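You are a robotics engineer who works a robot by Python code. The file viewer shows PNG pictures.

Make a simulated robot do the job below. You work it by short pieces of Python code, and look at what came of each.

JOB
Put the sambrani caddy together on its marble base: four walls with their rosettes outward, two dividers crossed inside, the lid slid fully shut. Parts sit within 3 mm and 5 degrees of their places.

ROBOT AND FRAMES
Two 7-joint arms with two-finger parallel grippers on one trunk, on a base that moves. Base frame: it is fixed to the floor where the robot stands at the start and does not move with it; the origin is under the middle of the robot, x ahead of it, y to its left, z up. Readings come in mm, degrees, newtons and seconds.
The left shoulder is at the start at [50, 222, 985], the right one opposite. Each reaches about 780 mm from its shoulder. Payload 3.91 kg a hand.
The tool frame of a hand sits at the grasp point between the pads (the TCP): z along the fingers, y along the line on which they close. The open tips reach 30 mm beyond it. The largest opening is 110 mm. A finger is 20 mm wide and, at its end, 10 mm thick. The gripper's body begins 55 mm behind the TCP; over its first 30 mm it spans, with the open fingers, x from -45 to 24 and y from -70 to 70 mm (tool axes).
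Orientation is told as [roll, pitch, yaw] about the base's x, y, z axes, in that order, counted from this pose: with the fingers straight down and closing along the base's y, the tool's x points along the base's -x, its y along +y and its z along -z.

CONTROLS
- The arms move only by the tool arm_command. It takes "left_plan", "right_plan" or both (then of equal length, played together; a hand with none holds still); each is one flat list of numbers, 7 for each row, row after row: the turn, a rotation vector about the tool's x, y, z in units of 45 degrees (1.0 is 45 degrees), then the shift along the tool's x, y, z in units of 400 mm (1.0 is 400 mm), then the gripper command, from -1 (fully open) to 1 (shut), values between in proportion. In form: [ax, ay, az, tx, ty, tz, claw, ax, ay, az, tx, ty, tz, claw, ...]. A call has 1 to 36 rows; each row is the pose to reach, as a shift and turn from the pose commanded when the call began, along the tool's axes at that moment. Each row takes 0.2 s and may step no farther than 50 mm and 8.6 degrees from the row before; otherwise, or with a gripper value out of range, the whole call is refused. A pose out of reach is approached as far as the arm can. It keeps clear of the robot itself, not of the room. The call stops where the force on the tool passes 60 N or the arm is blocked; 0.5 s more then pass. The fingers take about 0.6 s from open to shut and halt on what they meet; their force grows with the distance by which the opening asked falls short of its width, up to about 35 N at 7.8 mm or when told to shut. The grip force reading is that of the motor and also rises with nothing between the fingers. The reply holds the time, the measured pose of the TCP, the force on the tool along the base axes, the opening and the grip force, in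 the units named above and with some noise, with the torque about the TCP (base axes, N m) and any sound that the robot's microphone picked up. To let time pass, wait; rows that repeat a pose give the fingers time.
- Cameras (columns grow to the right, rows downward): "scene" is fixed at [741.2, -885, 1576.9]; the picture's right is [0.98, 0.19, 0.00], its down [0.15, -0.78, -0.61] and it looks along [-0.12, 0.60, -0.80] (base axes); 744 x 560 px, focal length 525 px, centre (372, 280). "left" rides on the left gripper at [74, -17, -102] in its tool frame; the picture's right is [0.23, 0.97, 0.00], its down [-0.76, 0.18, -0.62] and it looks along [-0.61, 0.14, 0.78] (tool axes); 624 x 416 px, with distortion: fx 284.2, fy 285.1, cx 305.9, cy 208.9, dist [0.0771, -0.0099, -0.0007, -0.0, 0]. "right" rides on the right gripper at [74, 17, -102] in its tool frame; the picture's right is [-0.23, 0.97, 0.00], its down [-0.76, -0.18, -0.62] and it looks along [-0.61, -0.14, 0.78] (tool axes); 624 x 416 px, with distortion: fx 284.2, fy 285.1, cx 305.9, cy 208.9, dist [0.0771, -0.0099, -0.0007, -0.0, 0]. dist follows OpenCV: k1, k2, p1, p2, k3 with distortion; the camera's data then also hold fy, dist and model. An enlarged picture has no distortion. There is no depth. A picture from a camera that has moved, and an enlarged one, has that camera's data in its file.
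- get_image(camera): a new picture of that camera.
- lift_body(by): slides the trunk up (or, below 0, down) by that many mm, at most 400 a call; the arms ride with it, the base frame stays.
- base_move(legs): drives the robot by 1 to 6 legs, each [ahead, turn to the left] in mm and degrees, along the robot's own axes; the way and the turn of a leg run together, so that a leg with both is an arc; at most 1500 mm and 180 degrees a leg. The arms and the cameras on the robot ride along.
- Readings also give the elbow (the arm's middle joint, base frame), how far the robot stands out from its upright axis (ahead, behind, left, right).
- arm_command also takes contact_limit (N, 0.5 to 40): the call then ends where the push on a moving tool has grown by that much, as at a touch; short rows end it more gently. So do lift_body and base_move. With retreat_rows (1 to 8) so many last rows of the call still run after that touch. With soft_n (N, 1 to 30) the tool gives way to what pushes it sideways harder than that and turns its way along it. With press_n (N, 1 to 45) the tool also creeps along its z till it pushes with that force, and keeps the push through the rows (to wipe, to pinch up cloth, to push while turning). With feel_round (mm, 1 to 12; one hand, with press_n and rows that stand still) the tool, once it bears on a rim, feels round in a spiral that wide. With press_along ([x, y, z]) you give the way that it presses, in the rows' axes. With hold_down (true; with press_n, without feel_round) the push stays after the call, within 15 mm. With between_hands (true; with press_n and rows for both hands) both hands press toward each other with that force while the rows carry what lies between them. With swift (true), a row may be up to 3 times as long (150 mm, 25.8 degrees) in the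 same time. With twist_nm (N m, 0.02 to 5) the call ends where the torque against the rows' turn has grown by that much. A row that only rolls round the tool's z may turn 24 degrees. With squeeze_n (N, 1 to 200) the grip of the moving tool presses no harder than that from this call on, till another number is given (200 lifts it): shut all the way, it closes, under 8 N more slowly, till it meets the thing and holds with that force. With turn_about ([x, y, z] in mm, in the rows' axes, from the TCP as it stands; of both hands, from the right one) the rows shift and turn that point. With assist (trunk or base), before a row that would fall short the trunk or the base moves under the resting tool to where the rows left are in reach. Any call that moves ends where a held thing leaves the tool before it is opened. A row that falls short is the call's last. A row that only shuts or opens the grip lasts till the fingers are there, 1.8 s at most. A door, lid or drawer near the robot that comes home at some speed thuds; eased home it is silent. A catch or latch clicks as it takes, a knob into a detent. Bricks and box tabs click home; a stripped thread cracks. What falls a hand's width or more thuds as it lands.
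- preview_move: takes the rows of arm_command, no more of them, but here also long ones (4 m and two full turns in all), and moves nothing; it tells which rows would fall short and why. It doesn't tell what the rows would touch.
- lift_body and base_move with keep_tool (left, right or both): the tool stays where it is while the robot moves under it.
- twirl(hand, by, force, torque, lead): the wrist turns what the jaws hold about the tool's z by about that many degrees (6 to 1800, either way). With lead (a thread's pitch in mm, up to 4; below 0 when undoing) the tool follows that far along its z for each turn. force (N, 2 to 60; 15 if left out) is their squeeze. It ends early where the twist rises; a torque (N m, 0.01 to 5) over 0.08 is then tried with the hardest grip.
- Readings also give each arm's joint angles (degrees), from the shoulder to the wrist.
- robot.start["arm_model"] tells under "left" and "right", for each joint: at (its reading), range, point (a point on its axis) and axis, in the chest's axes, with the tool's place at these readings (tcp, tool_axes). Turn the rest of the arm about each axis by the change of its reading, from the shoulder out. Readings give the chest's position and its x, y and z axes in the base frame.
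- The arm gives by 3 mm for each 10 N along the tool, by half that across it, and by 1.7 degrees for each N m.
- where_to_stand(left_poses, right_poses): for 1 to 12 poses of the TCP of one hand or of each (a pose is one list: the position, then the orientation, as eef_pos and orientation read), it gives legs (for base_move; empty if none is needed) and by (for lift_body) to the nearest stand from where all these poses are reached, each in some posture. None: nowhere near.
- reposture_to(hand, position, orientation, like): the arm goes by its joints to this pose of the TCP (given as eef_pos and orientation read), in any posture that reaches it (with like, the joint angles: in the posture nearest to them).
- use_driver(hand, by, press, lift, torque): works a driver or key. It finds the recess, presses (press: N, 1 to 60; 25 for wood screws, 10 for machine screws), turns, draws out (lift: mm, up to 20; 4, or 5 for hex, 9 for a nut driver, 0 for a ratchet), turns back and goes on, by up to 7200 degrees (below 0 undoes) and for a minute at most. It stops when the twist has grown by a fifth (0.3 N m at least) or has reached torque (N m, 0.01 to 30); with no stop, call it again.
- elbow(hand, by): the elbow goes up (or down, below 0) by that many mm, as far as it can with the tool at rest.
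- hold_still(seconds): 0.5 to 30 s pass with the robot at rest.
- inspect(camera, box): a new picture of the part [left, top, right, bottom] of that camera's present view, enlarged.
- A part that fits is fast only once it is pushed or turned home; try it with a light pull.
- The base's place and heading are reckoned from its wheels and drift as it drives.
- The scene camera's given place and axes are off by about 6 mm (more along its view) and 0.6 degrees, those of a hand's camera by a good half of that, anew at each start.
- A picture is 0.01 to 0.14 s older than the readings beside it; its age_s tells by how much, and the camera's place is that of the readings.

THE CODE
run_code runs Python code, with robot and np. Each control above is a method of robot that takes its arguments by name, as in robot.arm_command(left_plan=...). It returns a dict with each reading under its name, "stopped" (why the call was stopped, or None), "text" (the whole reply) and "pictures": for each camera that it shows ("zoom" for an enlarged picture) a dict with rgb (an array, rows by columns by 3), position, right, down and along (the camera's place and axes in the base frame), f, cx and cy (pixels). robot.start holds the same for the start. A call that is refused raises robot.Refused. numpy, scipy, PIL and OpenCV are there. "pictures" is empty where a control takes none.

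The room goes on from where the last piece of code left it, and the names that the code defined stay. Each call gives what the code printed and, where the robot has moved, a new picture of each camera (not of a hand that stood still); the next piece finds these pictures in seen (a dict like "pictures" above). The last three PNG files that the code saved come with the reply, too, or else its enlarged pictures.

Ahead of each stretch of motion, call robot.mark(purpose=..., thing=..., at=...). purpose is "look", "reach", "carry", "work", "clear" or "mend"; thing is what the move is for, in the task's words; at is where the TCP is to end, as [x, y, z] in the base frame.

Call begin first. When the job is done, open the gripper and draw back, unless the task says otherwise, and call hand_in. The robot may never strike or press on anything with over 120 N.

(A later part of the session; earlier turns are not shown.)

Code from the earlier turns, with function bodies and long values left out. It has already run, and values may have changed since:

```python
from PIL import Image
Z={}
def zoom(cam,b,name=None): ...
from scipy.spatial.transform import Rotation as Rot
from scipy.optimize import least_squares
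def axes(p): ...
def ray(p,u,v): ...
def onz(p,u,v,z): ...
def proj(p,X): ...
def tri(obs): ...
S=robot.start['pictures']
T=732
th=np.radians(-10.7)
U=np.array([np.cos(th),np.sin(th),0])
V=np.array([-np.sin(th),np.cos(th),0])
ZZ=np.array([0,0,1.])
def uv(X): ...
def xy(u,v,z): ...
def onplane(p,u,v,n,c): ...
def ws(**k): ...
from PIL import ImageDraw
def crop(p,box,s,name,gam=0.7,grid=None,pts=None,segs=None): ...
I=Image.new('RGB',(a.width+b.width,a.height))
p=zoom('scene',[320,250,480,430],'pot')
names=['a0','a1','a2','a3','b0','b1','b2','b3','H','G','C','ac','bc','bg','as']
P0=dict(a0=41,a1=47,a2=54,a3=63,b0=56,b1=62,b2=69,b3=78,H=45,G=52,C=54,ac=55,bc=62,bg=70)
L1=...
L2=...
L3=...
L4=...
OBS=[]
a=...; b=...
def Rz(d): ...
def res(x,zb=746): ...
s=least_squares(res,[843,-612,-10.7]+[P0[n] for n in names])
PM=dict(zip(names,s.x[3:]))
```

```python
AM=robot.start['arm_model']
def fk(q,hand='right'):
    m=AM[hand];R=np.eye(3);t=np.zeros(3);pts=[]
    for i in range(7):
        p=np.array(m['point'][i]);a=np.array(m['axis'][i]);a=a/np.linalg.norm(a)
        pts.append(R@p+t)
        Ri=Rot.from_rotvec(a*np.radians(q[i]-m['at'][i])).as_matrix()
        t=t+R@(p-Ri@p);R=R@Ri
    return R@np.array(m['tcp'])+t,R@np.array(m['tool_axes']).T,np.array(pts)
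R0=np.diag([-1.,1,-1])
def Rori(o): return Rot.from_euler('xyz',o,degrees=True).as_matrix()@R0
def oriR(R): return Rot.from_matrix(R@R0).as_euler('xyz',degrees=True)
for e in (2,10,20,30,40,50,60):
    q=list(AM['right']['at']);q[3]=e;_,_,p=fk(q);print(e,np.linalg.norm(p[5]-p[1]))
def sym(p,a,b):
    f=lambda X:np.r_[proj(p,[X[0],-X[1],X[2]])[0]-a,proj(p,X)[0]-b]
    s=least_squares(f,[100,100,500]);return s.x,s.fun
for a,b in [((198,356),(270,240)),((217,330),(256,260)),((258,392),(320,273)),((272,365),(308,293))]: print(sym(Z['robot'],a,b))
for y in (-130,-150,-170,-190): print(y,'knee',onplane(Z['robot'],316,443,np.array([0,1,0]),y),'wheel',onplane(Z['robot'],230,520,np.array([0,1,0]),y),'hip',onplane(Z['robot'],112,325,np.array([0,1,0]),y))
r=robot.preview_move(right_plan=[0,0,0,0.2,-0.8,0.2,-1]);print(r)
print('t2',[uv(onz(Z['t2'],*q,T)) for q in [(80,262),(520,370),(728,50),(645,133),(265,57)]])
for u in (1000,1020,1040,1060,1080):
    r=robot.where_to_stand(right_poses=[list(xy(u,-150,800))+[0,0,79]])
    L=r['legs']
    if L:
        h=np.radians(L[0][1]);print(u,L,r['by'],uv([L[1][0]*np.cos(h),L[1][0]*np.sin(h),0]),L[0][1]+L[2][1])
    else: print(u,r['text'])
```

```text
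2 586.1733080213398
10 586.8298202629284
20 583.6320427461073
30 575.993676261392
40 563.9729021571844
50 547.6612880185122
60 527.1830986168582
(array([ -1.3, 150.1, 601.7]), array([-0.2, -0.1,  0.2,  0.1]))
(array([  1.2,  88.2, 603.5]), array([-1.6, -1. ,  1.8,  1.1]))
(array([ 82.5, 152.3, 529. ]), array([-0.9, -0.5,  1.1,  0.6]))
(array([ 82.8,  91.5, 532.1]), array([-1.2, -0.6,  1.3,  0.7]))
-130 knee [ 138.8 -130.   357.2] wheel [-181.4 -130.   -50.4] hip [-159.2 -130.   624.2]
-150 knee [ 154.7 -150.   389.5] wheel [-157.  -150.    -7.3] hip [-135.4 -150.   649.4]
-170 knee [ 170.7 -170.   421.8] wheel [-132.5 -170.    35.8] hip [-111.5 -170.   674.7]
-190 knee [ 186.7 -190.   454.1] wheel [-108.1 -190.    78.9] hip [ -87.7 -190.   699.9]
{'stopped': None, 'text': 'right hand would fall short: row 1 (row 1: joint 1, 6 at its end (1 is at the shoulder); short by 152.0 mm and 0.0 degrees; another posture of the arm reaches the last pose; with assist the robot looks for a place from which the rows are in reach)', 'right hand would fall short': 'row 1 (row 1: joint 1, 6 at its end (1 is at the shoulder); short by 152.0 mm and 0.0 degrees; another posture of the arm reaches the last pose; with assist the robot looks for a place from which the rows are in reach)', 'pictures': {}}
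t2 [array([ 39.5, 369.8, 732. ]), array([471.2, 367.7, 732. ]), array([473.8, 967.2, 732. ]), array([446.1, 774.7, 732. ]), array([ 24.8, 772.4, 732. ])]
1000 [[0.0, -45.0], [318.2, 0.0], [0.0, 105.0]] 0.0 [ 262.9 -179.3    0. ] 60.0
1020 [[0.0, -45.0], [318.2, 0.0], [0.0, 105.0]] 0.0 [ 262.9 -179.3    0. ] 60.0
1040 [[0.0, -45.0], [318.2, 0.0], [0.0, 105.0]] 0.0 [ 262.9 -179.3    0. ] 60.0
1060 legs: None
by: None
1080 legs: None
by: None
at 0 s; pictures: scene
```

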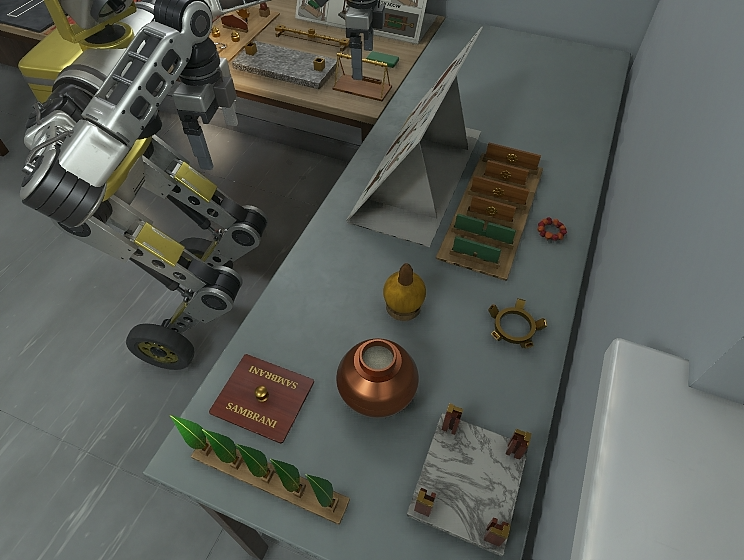

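```python
print('leg foot',uv(onz(S['right'],183,58,0)),uv(onz(S['right'],478,18,0)))
LIM=np.array(AM['right']['range'])
def chestT(cu,cv,hd,z): return Rz(hd-10.7),xy(cu,cv,z)
def swivel(p):
    s,e,w=p[1],p[3],p[5];a=(w-s)/np.linalg.norm(w-s)
    out=np.cross(a,ZZ);out/=np.linalg.norm(out);up=np.cross(out,a);d=e-s
    return np.degrees(np.arctan2(d@up,d@out))
def ik(X,R,Ct,sw,q0):
    Rc,tc=Ct;Xl=Rc.T@(X-tc);Rl=Rc.T@R
    def f(q):
        x,r,p=fk(q);return np.r_[x-Xl,200*Rot.from_matrix(r@Rl.T).as_rotvec(),0.1*(swivel(p)-sw)]
    s=least_squares(f,np.clip(q0,LIM[:,0]+1,LIM[:,1]-1),bounds=(LIM[:,0],LIM[:,1]))
    p=fk(s.x)[2]@Rc.T+tc
    return s.x,np.linalg.norm(s.fun[:6]),p
CARD=np.array([xy(693,v,993) for v in np.arange(0,425,10)])
def clear(p):
    P=np.vstack([np.linspace(p[1],p[3],20),np.linspace(p[3],p[4],8),np.linspace(p[4],p[5],15)])
    return np.min(np.linalg.norm(P[:,None]-CARD[None],axis=2))
for name,st,tg in [('rack312',(280,-110,90),(835,312)),('rack249',(280,-170,90),(835,249)),('rack187',(280,-230,90),(835,187)),('rack125',(280,-230,70),(835,125)),('rack59',(280,-230,60),(835,59)),('far',(280,-230,60),(993,-445)),('near',(280,-230,60),(890,-445)),('-v',(280,-230,60),(942,-512)),('lid',(280,-230,60),(574,-441)),('far',(280,-280,90),(993,-445)),('near',(280,-280,90),(890,-445)),('-v',(280,-280,90),(942,-512))]:
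    for sw in (-20,10,40,70):
        q,e,p=ik(xy(*tg,800),Rori([0,0,-10.7]),chestT(*st,1145),sw,AM['right']['at'])
        print(name,st,sw,q,round(e,1),'elb',uv(p[3]),'card',round(clear(p)))
```

```text
leg foot [ 510.2 -577.3    0. ] [443.2 400.1   0. ]
rack312 (280, -110, 90) -20 [  31.5   60.4  -26.8   62.  -115.8   85.3 -102.3] 0.0 elb [ 756.5   36.1 1022.3] card 54
rack312 (280, -110, 90) 10 [ 60.3  69.7 -79.1  62.  -90.8  70.1 -98.6] 0.0 elb [ 774.6   47.3 1088. ] card 110
rack312 (280, -110, 90) 40 [  97.4   64.5 -139.6   62.   -63.3   55.  -102.5] 0.0 elb [ 765.2   80.6 1147.9] card 135
rack312 (280, -110, 90) 70 [ 100.8   62.4 -147.    61.9  -58.    52.7 -104.2] 0.1 elb [ 760.9   87.9 1156.1] card 134
rack249 (280, -170, 90) -20 [  30.2   60.7  -25.7   62.9 -115.9   85.4 -102.1] 0.0 elb [ 757.4  -27.3 1021.6] card 67
rack249 (280, -170, 90) 10 [ 59.5  70.4 -78.4  62.9 -91.   70.1 -98.3] 0.0 elb [ 775.9  -15.9 1088.4] card 116
rack249 (280, -170, 90) 40 [  98.1   65.  -140.3   62.9  -63.6   54.7 -102.2] 0.0 elb [ 766.5   18.  1149.1] card 135
rack249 (280, -170, 90) 70 [ 101.2   63.1 -147.    62.8  -58.9   52.6 -103.7] 0.1 elb [ 762.7   24.7 1156.6] card 135
rack187 (280, -230, 90) -20 [  29.4   60.8  -24.9   63.5 -115.9   85.5 -102. ] 0.0 elb [ 758.   -89.5 1021.2] card 97
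rack187 (280, -230, 90) 10 [ 59.   70.8 -77.9  63.5 -91.2  70.1 -98.2] 0.0 elb [ 776.7  -78.  1088.6] card 131
rack187 (280, -230, 90) 40 [  98.6   65.4 -140.7   63.5  -63.8   54.5 -102. ] 0.0 elb [ 767.4  -43.7 1149.9] card 135
rack187 (280, -230, 90) 70 [ 101.5   63.6 -147.    63.4  -59.5   52.6 -103.4] 0.1 elb [ 763.9  -37.4 1156.9] card 135
rack125 (280, -230, 70) -20 [  54.2   44.8  -54.    59.2 -115.6   84.9 -102.3] 0.0 elb [ 756.2 -150.6 1024.4] card 113
rack125 (280, -230, 70) 10 [ 74.6  48.6 -95.3  59.2 -90.2  70.3 -98.9] 0.0 elb [ 773.  -139.7 1087.1] card 129
rack125 (280, -230, 70) 40 [  93.3   42.4 -135.1   59.2  -62.3   55.8 -102.9] 0.0 elb [ 763.3 -108.4 1144.1] card 134
rack125 (280, -230, 70) 70 [  97.5   38.5 -147.    59.2  -51.1   51.4 -106.5] 0.0 elb [ 753.9  -94.  1159.7] card 133
rack59 (280, -230, 60) -20 [  55.3   41.2  -58.    65.1 -116.    85.8 -102.4] 0.0 elb [ 755.9 -217.  1020. ] card 126
rack59 (280, -230, 60) 10 [ 76.4  44.5 -98.1  65.1 -91.6  70.  -98.4] 0.0 elb [ 775.5 -205.5 1089.2] card 134
rack59 (280, -230, 60) 40 [  95.    37.3 -136.    65.1  -64.5   54.  -102.2] 0.0 elb [ 766.8 -169.9 1152.1] card 136
rack59 (280, -230, 60) 70 [  99.1   33.1 -147.    65.1  -53.7   49.3 -105.9] 0.0 elb [ 757.6 -153.9 1168.9] card 134
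far (280, -230, 60) -20 [ 151.4  117.3 -138.1   54.1 -115.2   84.1 -170.7] 0.0 elb [ 708.3 -473.5 1028.2] card 387
far (280, -230, 60) 10 [ 129.1  106.8 -144.3   54.1  -89.1   70.6 -167.7] 0.0 elb [ 723.1 -483.3 1085.2] card 387
far (280, -230, 60) 40 [  80.7   96.7 -123.5   54.1  -60.6   57.4 -171.7] 0.0 elb [ 745.2 -463.6 1137. ] card 387
far (280, -230, 60) 70 [  72.3   96.2 -117.3   54.4  -58.4   56.3 -172. ] 0.6 elb [ 746.9 -461.2 1140.7] card 387
near (280, -230, 60) -20 [ 131.2  135.8 -121.8   88.6 -118.2   89.  -158.8] 0.0 elb [ 615.4 -532.9 1004.3] card 387
near (280, -230, 60) 10 [ 104.2  124.5 -122.9   88.6  -98.1   68.9 -152.1] 0.0 elb [ 644.2 -552.8 1096.3] card 387
near (280, -230, 60) 40 [  66.9  114.6 -112.1   88.6  -76.    47.8 -153.4] 0.0 elb [ 687.7 -524.7 1180. ] card 387
near (280, -230, 60) 70 [  13.3  111.3  -84.2   88.6  -40.5   29.6 -171.1] 0.0 elb [ 734.4 -456.2 1232.9] card 387
-v (280, -230, 60) -20 [ 122.3  123.1 -123.8   64.4 -103.2   77.6 -172. ] 0.6 elb [ 661.3 -530.6 1056.1] card 387
-v (280, -230, 60) 10 [ 110.5  118.8 -125.7   64.2  -91.4   70.  -171.3] 0.0 elb [ 671.6 -533.3 1088.8] card 387
-v (280, -230, 60) 40 [  94.2  113.7 -125.5   64.4  -77.    60.9 -172. ] 0.5 elb [ 687.3 -527.  1125.7] card 387
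-v (280, -230, 60) 70 [  90.8  112.8 -124.9   64.8  -74.5   59.3 -172. ] 1.3 elb [ 690.3 -525.  1132.1] card 387
lid (280, -230, 60) -20 [  62.9  147.  -147.   142.9 -149.1   33.3 -103.6] 1.5 elb [ 533.3 -577.9 1240.9] card 387
lid (280, -230, 60) 10 [  62.9  147.  -147.   142.9 -149.2   33.3 -103.6] 1.5 elb [ 533.4 -577.8 1241.1] card 387
lid (280, -230, 60) 40 [  62.8  147.  -147.   142.9 -149.2   33.2 -103.5] 1.4 elb [ 533.4 -577.8 1241.3] card 387
lid (280, -230, 60) 70 [  55.6  137.9 -147.   142.9 -164.    28.7  -83. ] 0.4 elb [ 584.2 -562.3 1252. ] card 387
far (280, -280, 90) -20 [ 104.   139.5 -115.1   52.4  -91.3   69.6 -172. ] 14.4 elb [ 709.2 -436.1 1084.8] card 335
far (280, -280, 90) 10 [ 103.2  139.2 -116.    52.4  -90.    68.9 -172. ] 14.4 elb [ 710.1 -436.  1087.6] card 335
far (280, -280, 90) 40 [ 102.5  138.9 -116.8   52.4  -88.7   68.2 -172. ] 14.4 elb [ 711.1 -435.7 1090.3] card 335
far (280, -280, 90) 70 [ 101.7  138.6 -117.7   52.4  -87.4   67.6 -172. ] 14.5 elb [ 712.1 -435.4 1093. ] card 335
near (280, -280, 90) -20 [  77.9  147.  -130.7   81.4  -67.1   46.5 -168.7] 0.4 elb [ 676.9 -468.7 1182.7] card 335
near (280, -280, 90) 10 [  77.8  147.  -130.7   81.5  -67.1   46.4 -168.7] 0.2 elb [ 676.9 -468.7 1183. ] card 335
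near (280, -280, 90) 40 [  77.8  147.  -130.7   81.5  -67.    46.3 -168.7] 0.0 elb [ 676.9 -468.6 1183.3] card 335
near (280, -280, 90) 70 [  73.2  143.6 -134.2   81.6  -58.8   41.6 -172. ] 0.2 elb [ 690.3 -455.3 1198.3] card 335
-v (280, -280, 90) -20 [ -66.    79.   -83.2   51.4 -106.5  -63.7  -58.8] 0.5 elb [ 790.5 -298.6 1111.9] card 301
-v (280, -280, 90) 10 [ -66.    79.   -83.3   51.4 -106.5  -63.8  -58.8] 0.4 elb [ 790.5 -298.6 1111.9] card 301
-v (280, -280, 90) 40 [ -66.    79.   -83.3   51.4 -106.4  -63.8  -58.8] 0.3 elb [ 790.5 -298.6 1111.9] card 301
-v (280, -280, 90) 70 [ -66.    79.   -83.3   51.4 -106.4  -63.8  -58.8] 0.2 elb [ 790.6 -298.6 1111.9] card 301
at 0 s; pictures: none, as the robot has not moved
```

```python
ST=dict(robot.start)
def show(r,full=False):
    global ST
    ST.update({k:v for k,v in r.items()})
    print('stop:',r.get('stopped'),'| t',r.get('t'),'pos',np.array(ST['right_eef_pos']),'uv',uv(ST['right_eef_pos']),'ori',ST['right_orientation'],'F',ST['right_ft_force'],'M',ST['right_moment'],'w',ST['right_gripper_width'],'gf',ST['right_grip_force'])
    print('   q',ST['right_joint angles'],'elb',uv(ST['right_elbow']),'base',ST['robot x, y, heading'],'chest',ST['chest position'])
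    known=set(robot.start.keys())
    for k in r:
        if k not in known: print('   ',k,':',r[k])
    if full: print(r['text'])
robot.mark(purpose='reach',thing='wall',at=[343,-212,1179])
r=robot.lift_body(by=160);show(r,True)
p=zoom('scene',[30,90,300,380],'robot2');crop(p,(0,0,744,560),2,'a.png',0.7,50)
```

```text
stop: None | t 2.5 pos [ 342.2 -212.5 1177.8] uv [ 375.7 -145.3 1177.8] ori [-0.1, 0.0, 0.0] F [0.1, -0.8, 0.5] M [-0.01, 0.02, -0.03] w 109.9 gf 0.1
   q [116.1, 51.5, -76.0, 110.1, -60.4, 115.1, -112.6] elb [ 307.5 -392.3 1236.6] base [0.8, 3.6, 0.1] chest [-0.0, 0.5, 1144.6]
t: 2.5
left_eef_pos: [516.5, 174.8, 1125.2]
left_orientation: [0.0, 0.0, 0.0]
left_ft_force: [-0.2, 0.8, 0.7]
left_moment: [-0.01, 0.01, 0.03]
left_gripper_width: 110.2
left_grip_force: 0.1
left_joint angles: [98.9, 27.8, -70.3, 71.3, 90.1, -115.0, 44.9]
left_elbow: [317.5, 342.9, 1193.0]
right_eef_pos: [342.2, -212.5, 1177.8]
right_orientation: [-0.1, 0.0, 0.0]
right_ft_force: [0.1, -0.8, 0.5]
right_moment: [-0.01, 0.02, -0.03]
right_gripper_width: 109.9
right_grip_force: 0.1
right_joint angles: [116.1, 51.5, -76.0, 110.1, -60.4, 115.1, -112.6]
right_elbow: [229.3, -442.6, 1236.6]
trunk travel left (down, up): [-387.0, 96.0]
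robot x, y, heading: [0.8, 3.6, 0.1]
stands out: [565.0, 293.0, 416.0, 509.0]
chest position: [-0.0, 0.5, 1144.6]
chest axes: [[1.0, 0.0, 0.0], [0.0, 1.0, 0.0], [0.0, 0.0, 1.0]]
at 3 s; pictures: scene, right, left, a.png
```

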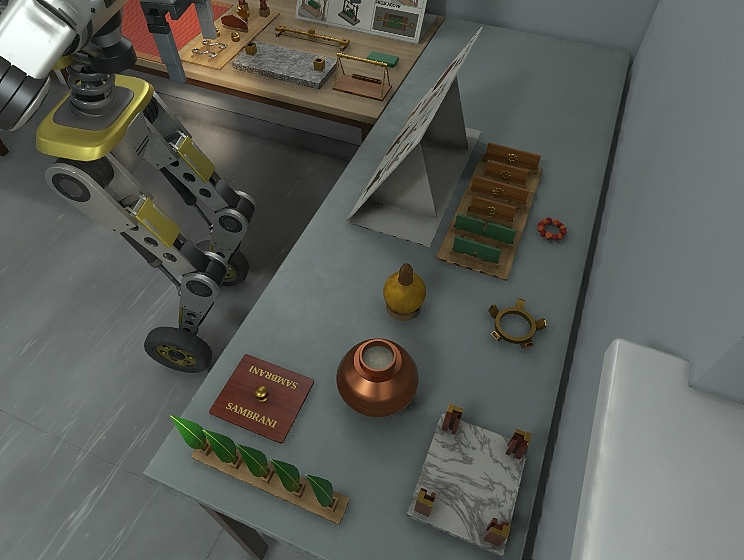

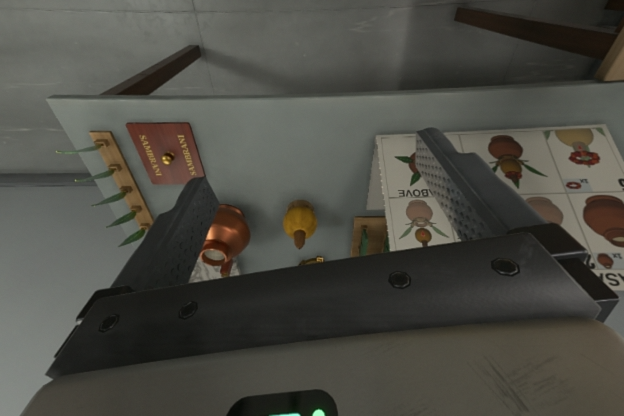

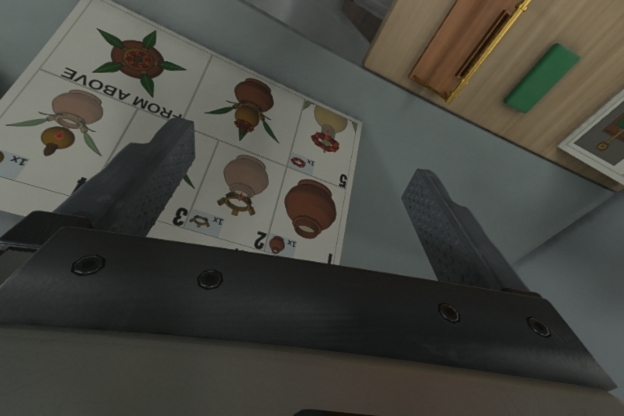

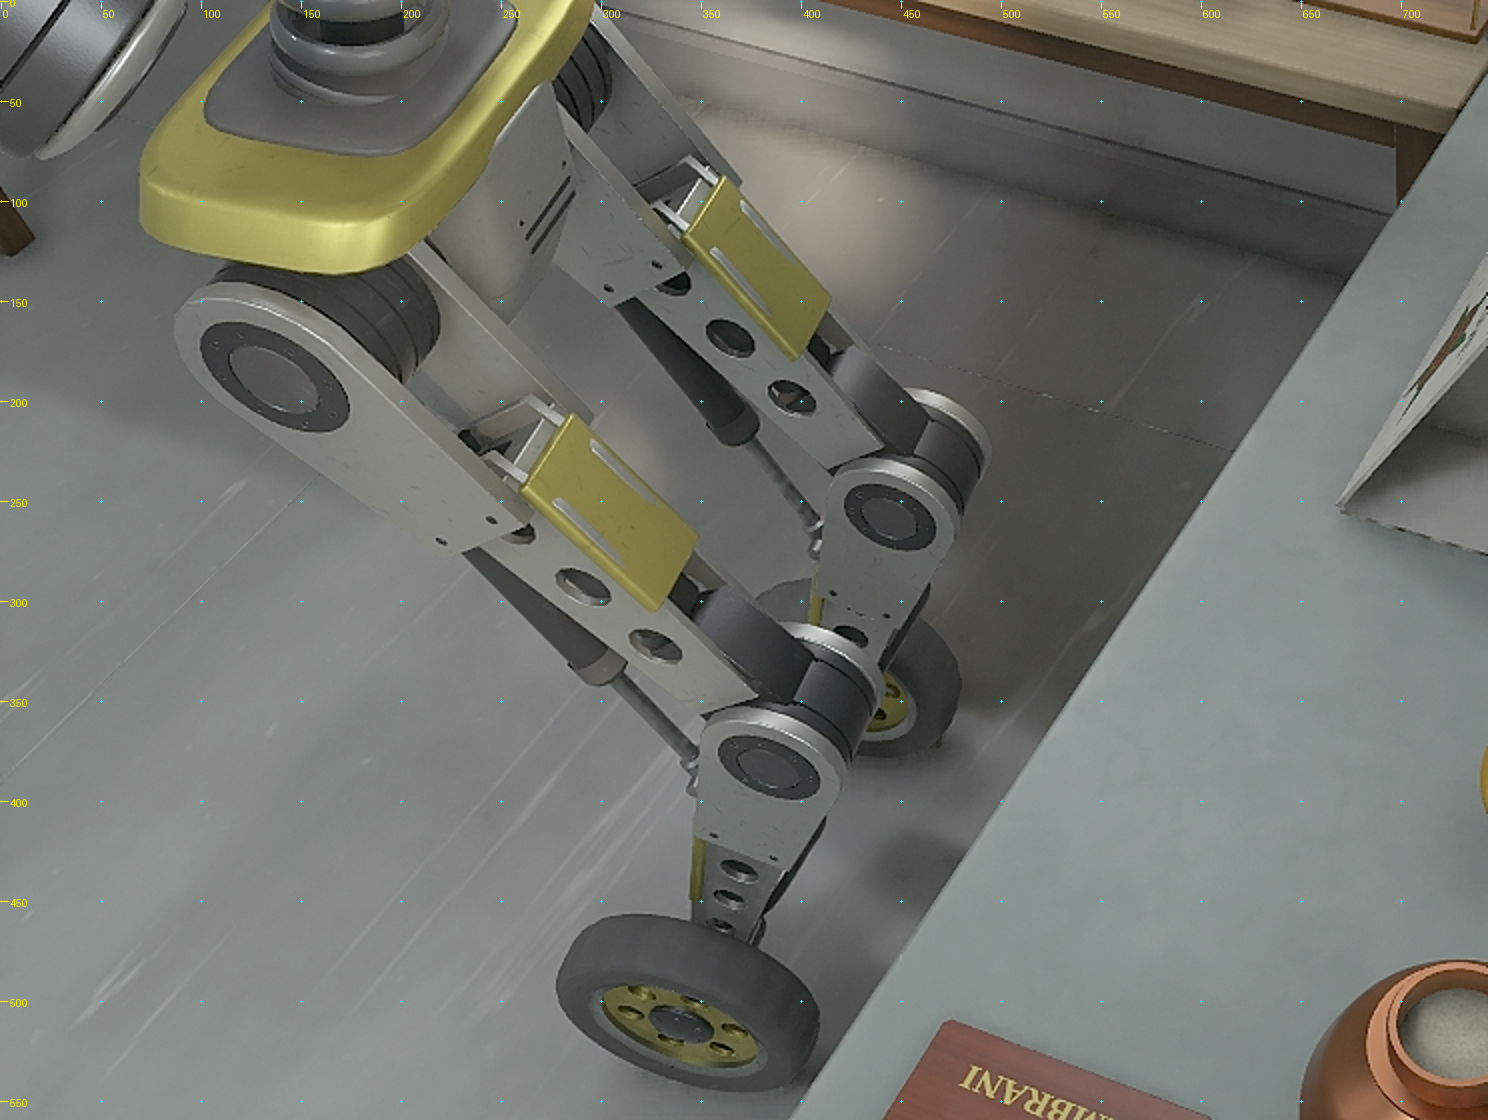

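```python
for a,b in [((260,243),(361,87)),((284,207),(341,116)),((326,303),(415,148)),((348,268),(396,178))]: print(sym(Z['robot2'],a,b))
Y=np.array([0,1,0])
for y in (-165,-180): print(y,[onplane(Z['robot2'],*q,Y,y) for q in [(384,382),(137,187),(175,175),(264,263)]])
print('wheel',onplane(Z['robot2'],340,511,Y,-195))
S1=seen
print('corner',[ (uv(x[0]),x[1]) for x in [tri([(S['scene'],143,474),(S1['right'],47,98)])]])
print('edge',[uv(onz(S1['right'],*q,T)) for q in [(47,98),(250,101),(500,90)]])
p=zoom('right',[170,180,400,300],'r1');crop(p,(0,0,624,416),2,'a.png',0.7,50)
```

```text
(array([ 38.9, 151.5, 701.5]), array([-0.1, -0.1,  0.2,  0.1]))
(array([ 38.4,  87.8, 701.3]), array([-0.7, -0.5,  0.8,  0.5]))
(array([ 91.6, 151.4, 602.9]), array([ 0.4,  0.2, -0.5, -0.3]))
(array([ 90.5,  86.7, 600.9]), array([-1.1, -0.6,  1.2,  0.7]))
-165 [array([ 136.1, -165. ,  464.1]), array([ -73.1, -165. ,  783.7]), array([ -12.9, -165. ,  812.1]), array([  43.2, -165. ,  681.5])]
-180 [array([ 148.7, -180. ,  487.3]), array([ -56.2, -180. ,  800.2]), array([   2.8, -180. ,  828. ]), array([  57.8, -180. ,  700.2])]
wheel [ -29.  -195.   103.2]
corner [(array([ 461. , -622.4,  725.4]), [4.0, 4.0])]
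edge [array([ 461.6, -613.3,  732. ]), array([ 473.1, -253.4,  732. ]), array([478.2, 198.6, 732. ])]
at 3 s; pictures: a.png
```

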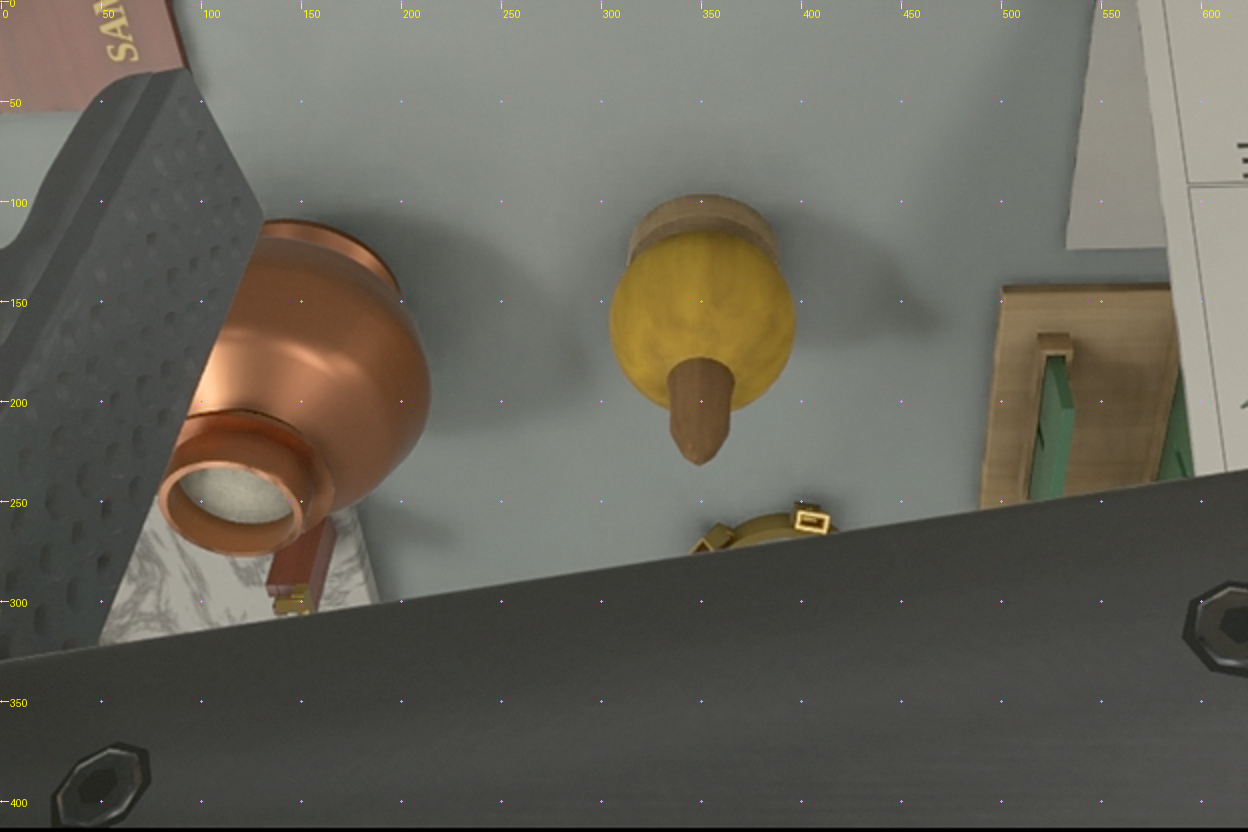

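```python
for n,o in dict(pot=[(Z['pot'],303,327),(Z['r1'],116,252)],coco=[(Z['pot'],393,43),(Z['r1'],349,230)],rack=[(Z['rack'],166,447),(Z['r1'],501,145)],card=[(Z['card'],404,528),(Z['r1'],532,123)],div=[(Z['div'],138,254),(Z['r1'],532,204)]).items():
    X,e=tri(o);print(n,uv(X),e)
for cu,hd in [(300,20),(300,30),(300,40),(280,45),(270,60),(265,70)]:
    h=np.radians(hd)
    print(cu,hd,'thigh u',[round(cu+x*np.cos(h)+y*np.sin(h)) for x,y in [(40,172),(68,153)]],'shoulder',round(cu+50*np.cos(h)+222*np.sin(h)),round(50*np.sin(h)-222*np.cos(h)))
```

```text
pot [ 753.  -358.   861.3] [0.4, 0.4]
coco [ 734.4 -172.9  863.8] [1.4, 1.4]
rack [758.5 -39.4 741.7] [1.6, 1.6]
card [734.9 -13.4 741.2] [2.0, 2.0]
div [786.1 -16.2 791.6] [3.3, 3.3]
300 20 thigh u [396, 416] shoulder 423 -192
300 30 thigh u [421, 435] shoulder 454 -167
300 40 thigh u [441, 450] shoulder 481 -138
280 45 thigh u [430, 436] shoulder 472 -122
270 60 thigh u [439, 437] shoulder 487 -68
265 70 thigh u [440, 432] shoulder 491 -29
at 3 s; pictures: none, as the robot has not moved
```

```python
def sim(pose,legs):
    u,v,h=pose
    for L,a in legs:
        for i in range(200):
            hh=np.radians(h+a/400);u+=L/200*np.cos(hh);v+=L/200*np.sin(hh);h+=a/200
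    return np.array([u,v,h])
def cur_stand():
    c=uv(ST['chest position']);ax=np.array(ST['chest axes'])[0]
    return np.array([c[0],c[1],ST['robot x, y, heading'][2]+10.7])
p0=cur_stand();goal=np.array([297,42,40])
s=least_squares(lambda x:sim(p0,[(x[0],x[1]),(x[0],x[2])])-goal,[150,-20,50])
legs=[[s.x[0],s.x[1]],[s.x[0],s.x[2]]];print(p0,legs)
robot.mark(purpose='reach',thing='wall',at=list(xy(297,42,0)+Rz(29.3)@np.array([342,-212,1178])))
r=robot.base_move(legs=[[float(a),float(b)] for a,b in legs]);show(r,True);print(cur_stand())
```

```text
[-0.1  0.5 10.8] [[np.float64(153.96203749862227), np.float64(-20.10251347976667)], [np.float64(153.96203749862227), np.float64(49.302513479766795)]]
stop: stopped in leg 2: the robot was blocked (the scanner: something stands in the base's way); the commanded pose is now the measured one | t 9.7 pos [ 622.7 -177.  1177.4] uv [ 644.7  -58.3 1177.4] ori [0.0, 0.0, 10.9] F [0.0, 0.7, 0.3] M [-0.01, 0.02, -0.01] w 109.9 gf 0.0
   q [116.1, 51.4, -75.9, 110.0, -60.4, 115.2, -112.6] elb [ 625.5 -315.  1237.8] base [244.1, -34.1, 10.9] chest [246.7, -32.6, 1144.3]
    stops so far : 1
    stopped in leg 2 : the robot was blocked (the scanner: something stands in the base's way); the commanded pose is now the measured one
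t: 9.7
left_eef_pos: [721.0, 235.2, 1126.2]
left_orientation: [-0.1, 0.0, 11.0]
left_ft_force: [-0.4, 0.0, -0.3]
left_moment: [-0.01, 0.03, -0.02]
left_gripper_width: 110.2
left_grip_force: 0.0
left_joint angles: [98.9, 27.7, -70.3, 71.2, 90.1, -115.1, 44.9]
left_elbow: [493.0, 363.4, 1191.6]
right_eef_pos: [622.7, -177.0, 1177.4]
right_orientation: [0.0, 0.0, 10.9]
right_ft_force: [0.0, 0.7, 0.3]
right_moment: [-0.01, 0.02, -0.01]
right_gripper_width: 109.9
right_grip_force: 0.0
right_joint angles: [116.1, 51.4, -75.9, 110.0, -60.4, 115.2, -112.6]
right_elbow: [556.1, -425.6, 1237.8]
trunk travel left (down, up): [-387.0, 96.0]
robot x, y, heading: [244.1, -34.1, 10.9]
stands out: [565.0, 293.0, 416.0, 509.0]
chest position: [246.7, -32.6, 1144.3]
chest axes: [[0.9819, 0.1895, 0.0], [-0.1895, 0.9819, 0.0], [0.0, 0.0, 1.0]]
stops so far: 1
stopped in leg 2: the robot was blocked (the scanner: something stands in the base's way); the commanded pose is now the measured one
[248.5  13.8  21.6]
at 10 s; pictures: scene, right, left
```

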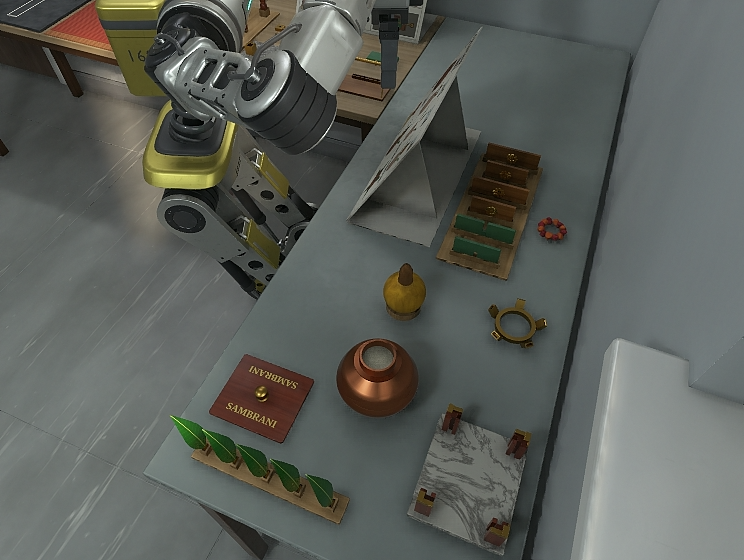

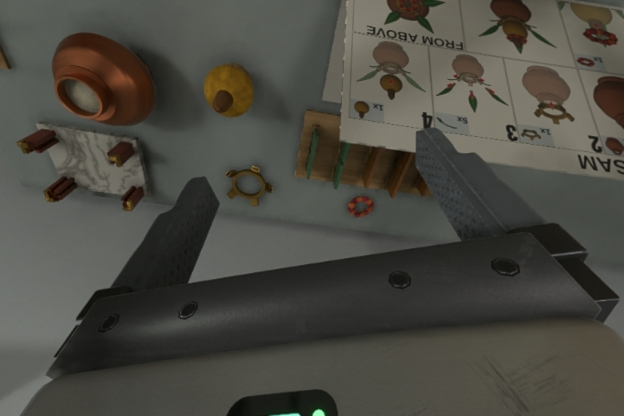

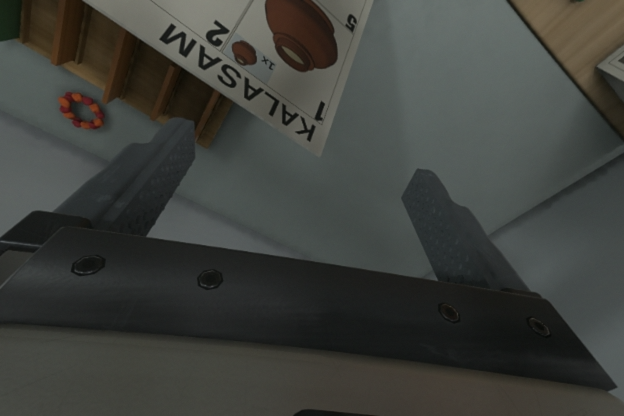

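```python
S2=seen
p=zoom('scene',[130,110,370,320],'robot3');crop(p,(0,0,744,560),2,'a.png',0.7,50)
p=zoom('right',[10,110,160,215],'r2c');crop(p,(0,0,624,416),2,'b.png',0.7,50)
p=zoom('right',[285,105,435,205],'r2r');crop(p,(0,0,624,416),2,'c.png',0.7,50)
print(proj(S2['right'],[xy(753,-358,861),xy(734.4,-172.9,863.8)]))
```

```text
[[ 79.2  96.5]
 [217.2 107.3]]
at 10 s; pictures: a.png, b.png, c.png
```

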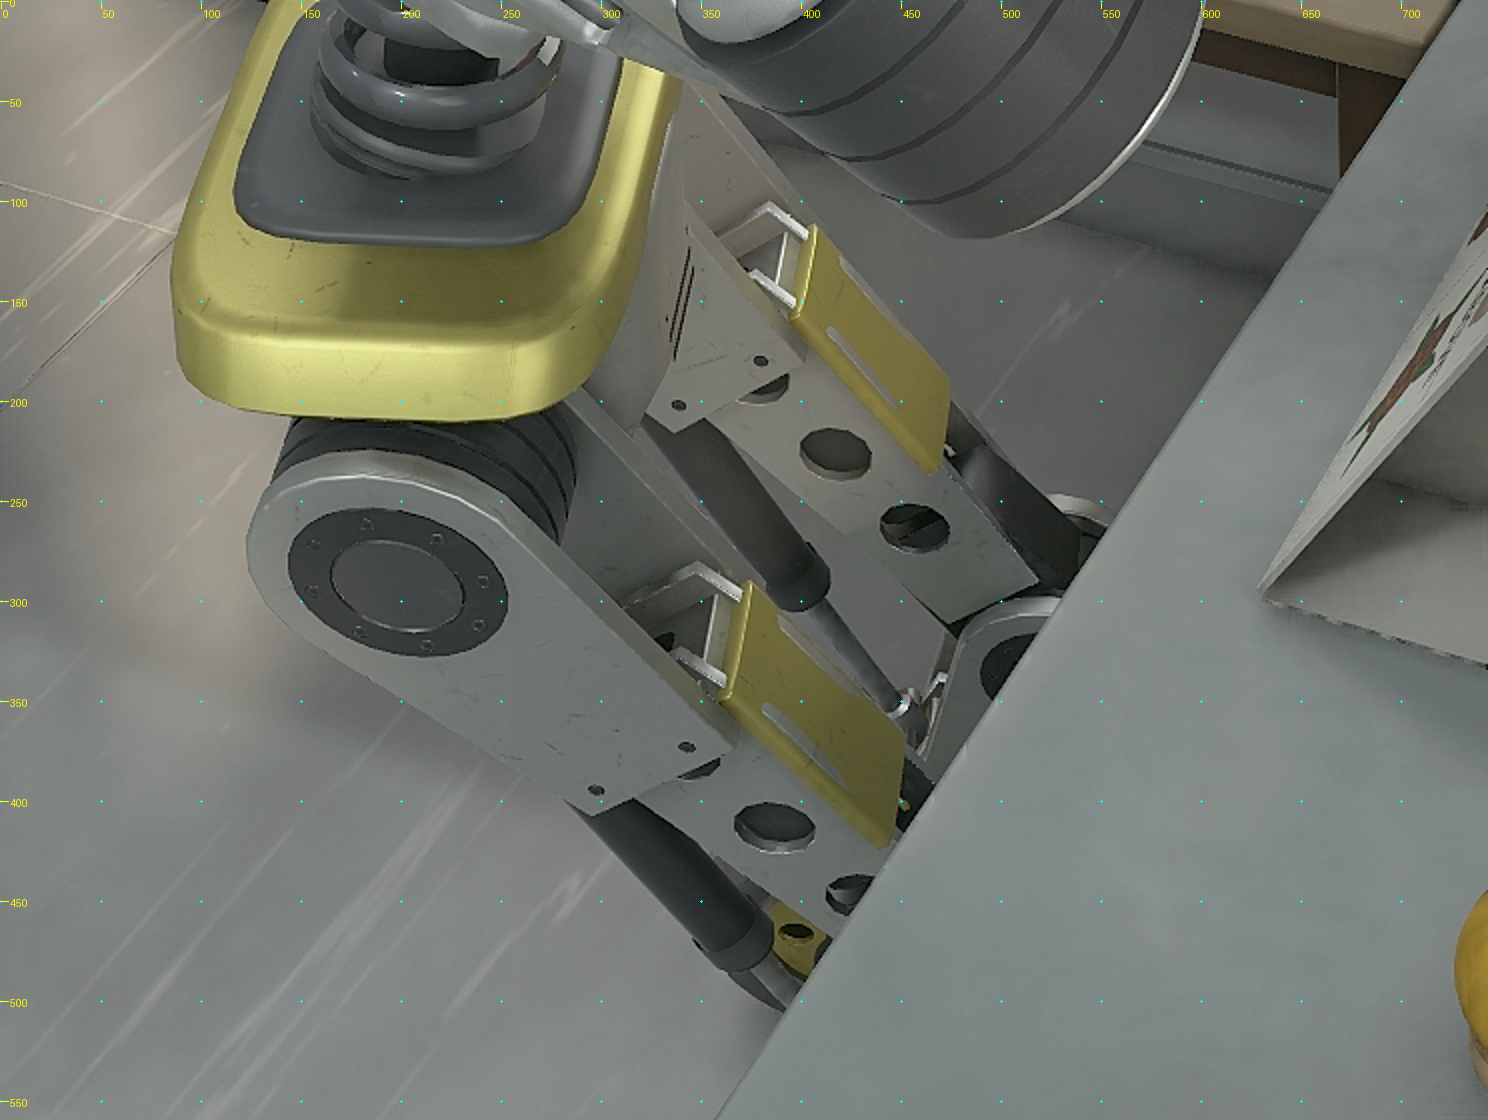

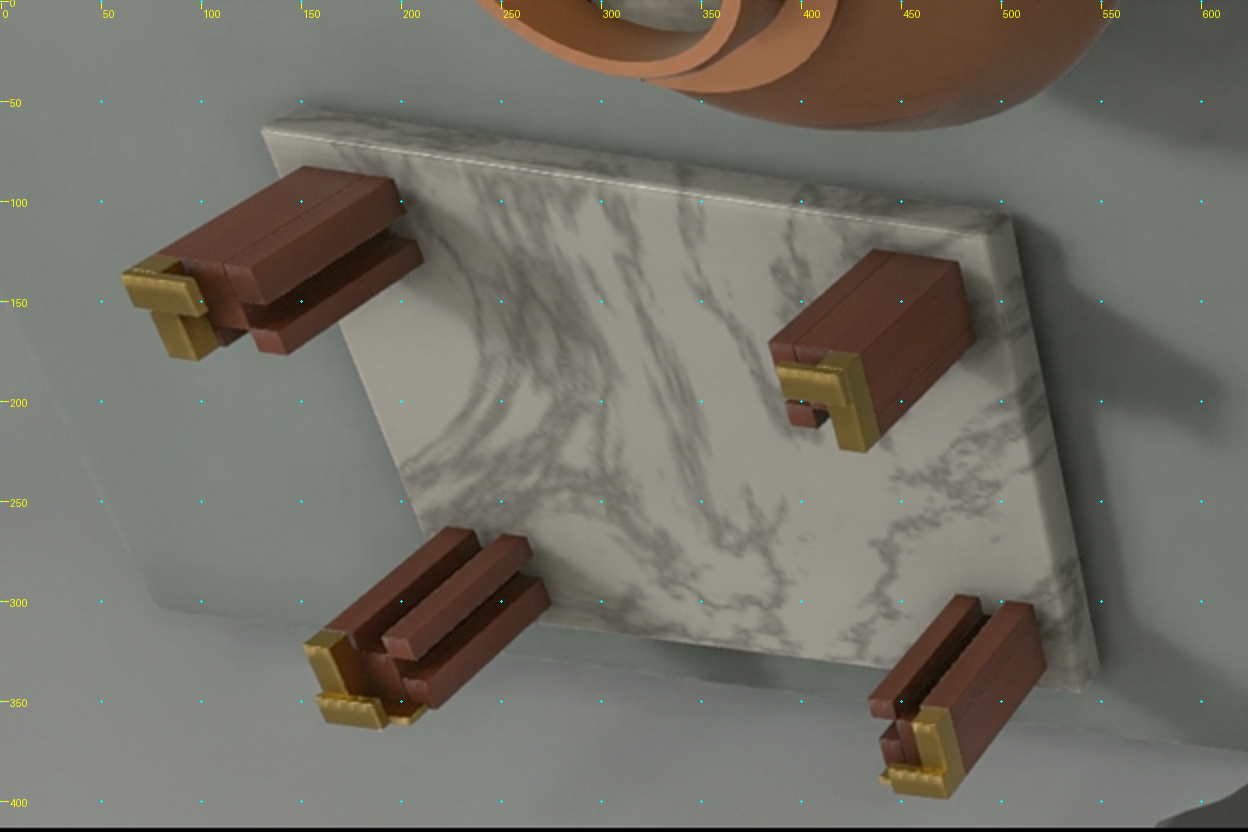

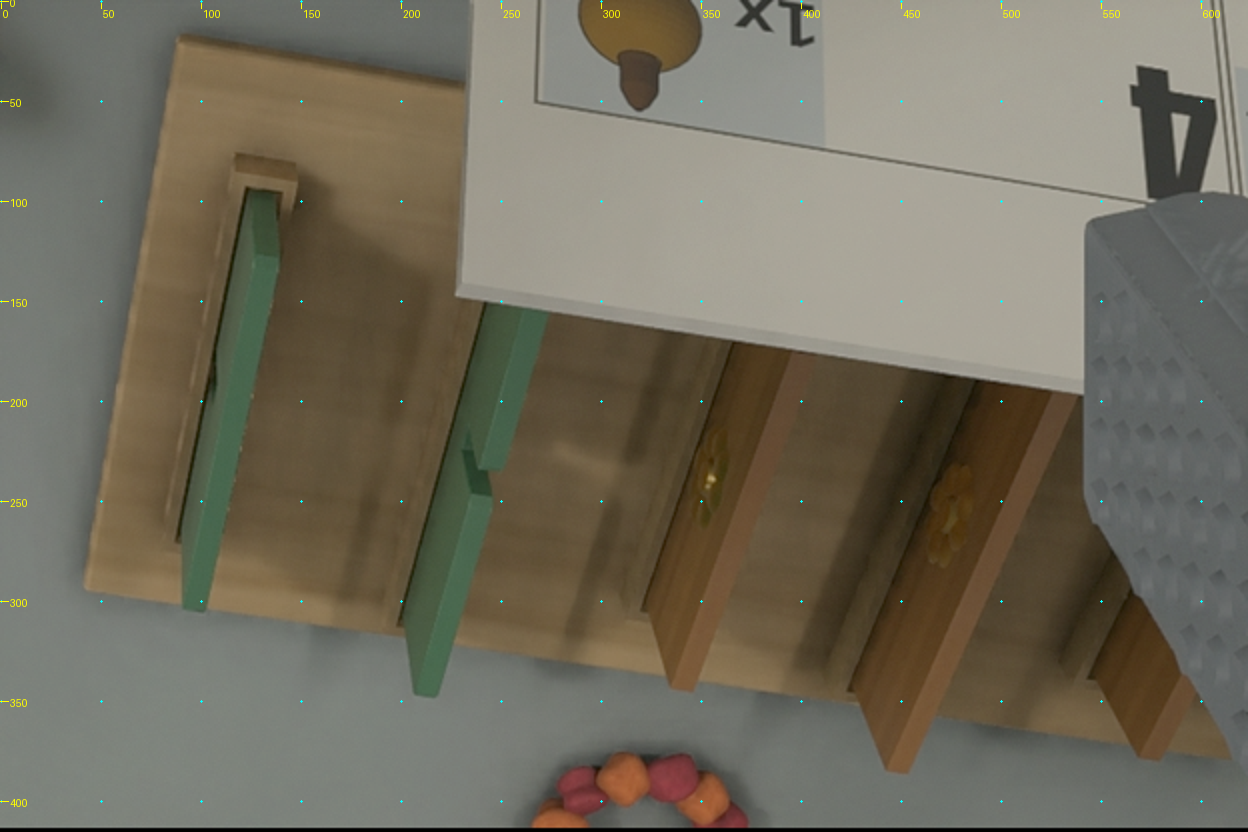

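```python
import time
t0=time.time();res_=[]
p0=cur_stand()
def q_stand(**k):
    r=robot.where_to_stand(**k);L=r['legs']
    if L is None: return None
    return np.r_[sim(p0,L),r['by']]
for v in (-445,-300,-150,0):
    for u in (930,990,1030):
        s=q_stand(right_poses=[list(xy(u,v,800))+[0,0,79]]);print('R',u,v,s)
        if time.time()-t0>40: break
print(time.time()-t0)
```

```text
R 930 -445 [ 289.4 -292.7   51.6 -300. ]
R 990 -445 [ 289.4 -292.7   51.6 -300. ]
R 1030 -445 [ 289.4 -292.7   51.6 -300. ]
R 930 -300 [ 303.7 -125.7   36.6 -300. ]
R 990 -300 [ 303.7 -125.7   36.6 -300. ]
R 1030 -300 [ 289.4 -292.7   81.6 -300. ]
R 930 -150 [ 248.5   13.8   51.6 -200. ]
R 990 -150 [ 303.7 -125.7   81.6 -300. ]
R 1030 -150 [ 303.7 -125.7   81.6 -300. ]
R 930 0 [ 248.5   13.8   81.6 -100. ]
R 990 0 [ 318.2   41.4   81.6 -300. ]
R 1030 0 [ 318.2   41.4   81.6 -300. ]
6.664607286453247
at 10 s; pictures: scene
```

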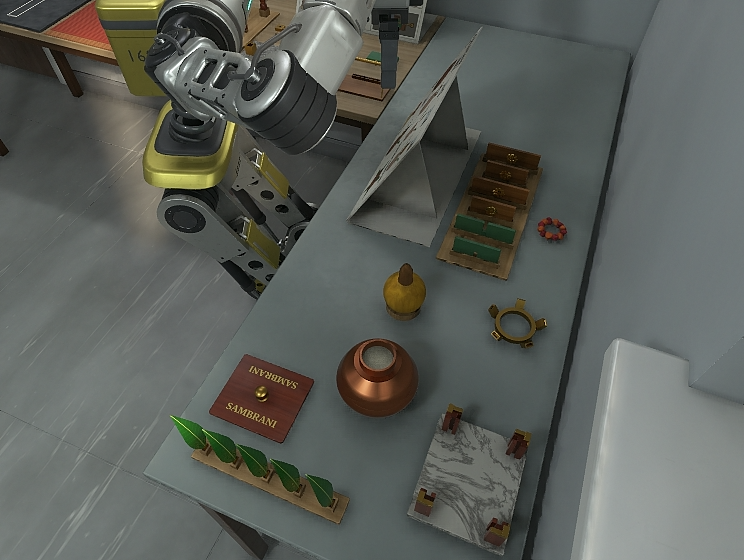

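```python
t0=time.time()
found={}
for z in (960,):
  for v in (-450,-350,-250,-150,-50,50):
    for u in (960,1000,1030,1060):
        s=q_stand(right_poses=[list(xy(u,v,z))+[0,0,79]]);print('R',u,v,z,s)
        if s is None: break
        if time.time()-t0>50: break
print(time.time()-t0)
```

```text
R 960 -450 960 [ 219.2 -320.4   51.6 -100. ]
R 1000 -450 960 [ 705.  -934.8   81.6    0. ]
R 1030 -450 960 [ 705.  -934.8   81.6    0. ]
R 1060 -450 960 [ 705.  -934.8   81.6    0. ]
R 960 -350 960 [ 261.7 -223.1   81.6 -100. ]
R 1000 -350 960 [ 261.7 -223.1   81.6 -100. ]
R 1030 -350 960 [ 705.  -934.8  111.6    0. ]
R 1060 -350 960 [ 705.  -934.8  111.6    0. ]
R 960 -250 960 [ 261.7 -223.1   81.6 -100. ]
R 1000 -250 960 [ 261.7 -223.1   81.6 -100. ]
R 1030 -250 960 [ 261.7 -223.1   81.6 -100. ]
R 1060 -250 960 None
R 960 -150 960 [ 276.1  -56.    81.6 -100. ]
R 1000 -150 960 [ 276.1  -56.    81.6 -100. ]
R 1030 -150 960 [ 276.1  -56.    81.6 -100. ]
R 1060 -150 960 None
R 960 -50 960 [ 276.1  -56.    81.6 -100. ]
R 1000 -50 960 [ 276.1  -56.    81.6 -100. ]
R 1030 -50 960 [ 276.1  -56.    81.6 -100. ]
R 1060 -50 960 None
R 960 50 960 [ 276.1  -56.    81.6 -100. ]
R 1000 50 960 [ 276.1  -56.    81.6 -100. ]
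R 1030 50 960 [ 276.1  -56.    81.6 -100. ]
R 1060 50 960 None
11.530640840530396
at 10 s; pictures: scene
```

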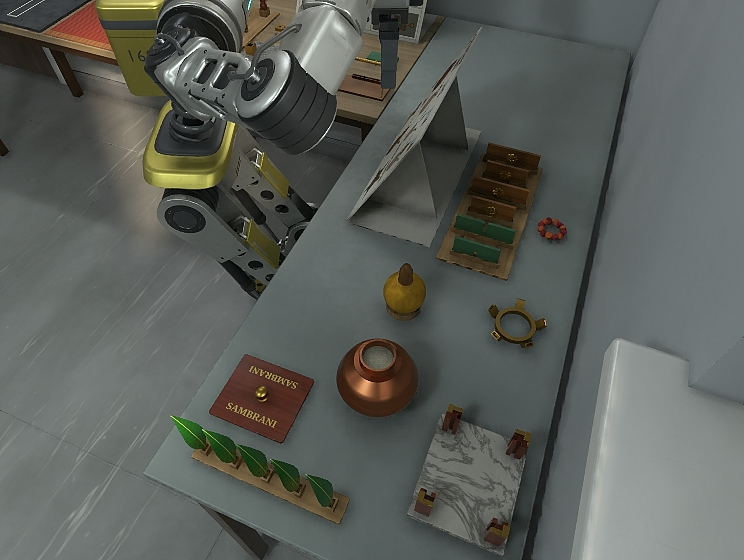

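```python
def pose(): return np.array(ST['right_eef_pos'],float),Rori(ST['right_orientation'])
def claw(w): return float(np.clip(1-2*w/110,-1,1))
def torows(P,start):
    p0,Rs=start;out=[];prev=np.zeros(3)
    for X,R,g in P:
        rv=Rot.from_matrix(Rs.T@R).as_rotvec();n=np.linalg.norm(rv)
        if n>1e-6:
            alt=rv*(n-2*np.pi)/n
            if np.linalg.norm(alt-prev)<np.linalg.norm(rv-prev): rv=alt
        prev=rv
        out+=list(np.degrees(rv)/45)+list(Rs.T@(X-p0)/400)+[g]
    return [float(x) for x in out]
def path(W,rad=30,step=42,astep=7.8,nmin=3):
    # W: rows [x,y,z,roll,pitch,yaw,claw]; rounded corners, eased ends
    W=np.array(W,float);wt=np.array([1,1,1,step/astep,step/astep,step/astep,0])
    dist=lambda d:np.maximum(np.linalg.norm((d*wt)[...,:3],axis=-1),np.linalg.norm((d*wt)[...,3:6],axis=-1))
    rads=rad if np.ndim(rad) else [rad]*len(W)
    D=[W[0]]
    for i in range(1,len(W)-1):
        a,b=W[i-1]-W[i],W[i+1]-W[i];r=rads[i-1]
        A=W[i]+a*min(.5,r/max(dist(a),1e-6));B=W[i]+b*min(.5,r/max(dist(b),1e-6))
        for t in np.linspace(0,1,12): D.append((1-t)**2*A+2*t*(1-t)*W[i]+t*t*B)
    D.append(W[-1]);D=np.array(D)
    s=np.r_[0,np.cumsum(dist(np.diff(D,axis=0))+1e-6)]
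    n=nmin
    while True:
        k=np.arange(n);v=np.minimum(1,np.minimum((k+1)/3,(n-k)/3.5))
        if s[-1]*v.max()/v.sum()<=step: break
        n+=1
    ss=np.cumsum(v)/v.sum()*s[-1]
    Q=np.array([np.interp(ss,s,D[:,j]) for j in range(7)]).T
    return [(q[:3],Rori(q[3:6]),float(np.clip(q[6],-1,1))) for q in Q]
def hyp(stand,seq,z=1145):
    Rc,tc=chestT(*stand,z);Rn=np.array(ST['chest axes']).T;tn=np.array(ST['chest position'])
    P=[(Rn@Rc.T@(xy(u,v,h)-tc)+tn,Rn@Rc.T@Rori([0,0,yw-10.7]),0.) for u,v,h,yw in seq]
    r=robot.preview_move(right_plan=torows(P,pose()));print(stand,r['text'])
hyp((250,-100,80),[(835,100,1080,40),(835,312,900,0),(835,312,800,0)])
hyp((250,-100,80),[(835,100,1080,130),(835,312,900,180),(835,312,800,180)])
for st in [(250,-270,75),(250,-270,90),(250,-400,70),(250,-480,90)]:
    hyp(st,[(835,0,900,130),(835,0,800,180),(835,0,900,180),(900,-250,900,130),(890,-445,880,90),(890,-445,805,90),(942,-512,805,180),(993,-445,805,90),(900,-250,900,130),(835,0,900,180),(835,0,800,180)])
```

```text
(250, -100, 80) right hand would fall short: row 1 (row 1: joint 1, 6 at its end (1 is at the shoulder); short by 112.0 mm and 12.0 degrees; another posture of the arm reaches the last pose; with assist the robot looks for a place from which the rows are in reach)
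(250, -100, 80) right hand would fall short: row 1, 2, 3 (row 1: joint 6, 7 at its end (1 is at the shoulder); short by 163.0 mm and 23.0 degrees; another posture of the arm reaches the last pose; with assist the robot looks for a place from which the rows are in reach)
(250, -270, 75) right hand would fall short: row 1, 2, 3, 4, 5, 6, 7, 8, 9, 10, 11 (row 1: joint 7 at its end (1 is at the shoulder); short by 196.0 mm and 26.0 degrees; another posture of the arm reaches the last pose; with assist the robot looks for a place from which the rows are in reach)
(250, -270, 90) right hand would fall short: row 1, 2, 3, 4, 5, 6, 7, 8, 9, 10, 11 (row 1: joint 7 at its end (1 is at the shoulder); short by 226.0 mm and 19.0 degrees; another posture of the arm reaches the last pose; with assist the robot looks for a place from which the rows are in reach)
(250, -400, 70) right hand would fall short: row 1, 2, 3, 4, 5, 6, 7, 8, 9, 10, 11 (row 1: joint 7 at its end (1 is at the shoulder); short by 211.0 mm and 31.0 degrees; another posture of the arm reaches the last pose; with assist the robot looks for a place from which the rows are in reach)
(250, -480, 90) right hand would fall short: row 1, 2, 3, 4, 5, 6, 7, 8, 9, 10, 11 (row 1: joint 7 at its end (1 is at the shoulder); short by 250.0 mm and 21.0 degrees; another posture of the arm reaches the last pose; with assist the robot looks for a place from which the rows are in reach)
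at 10 s; pictures: scene
```

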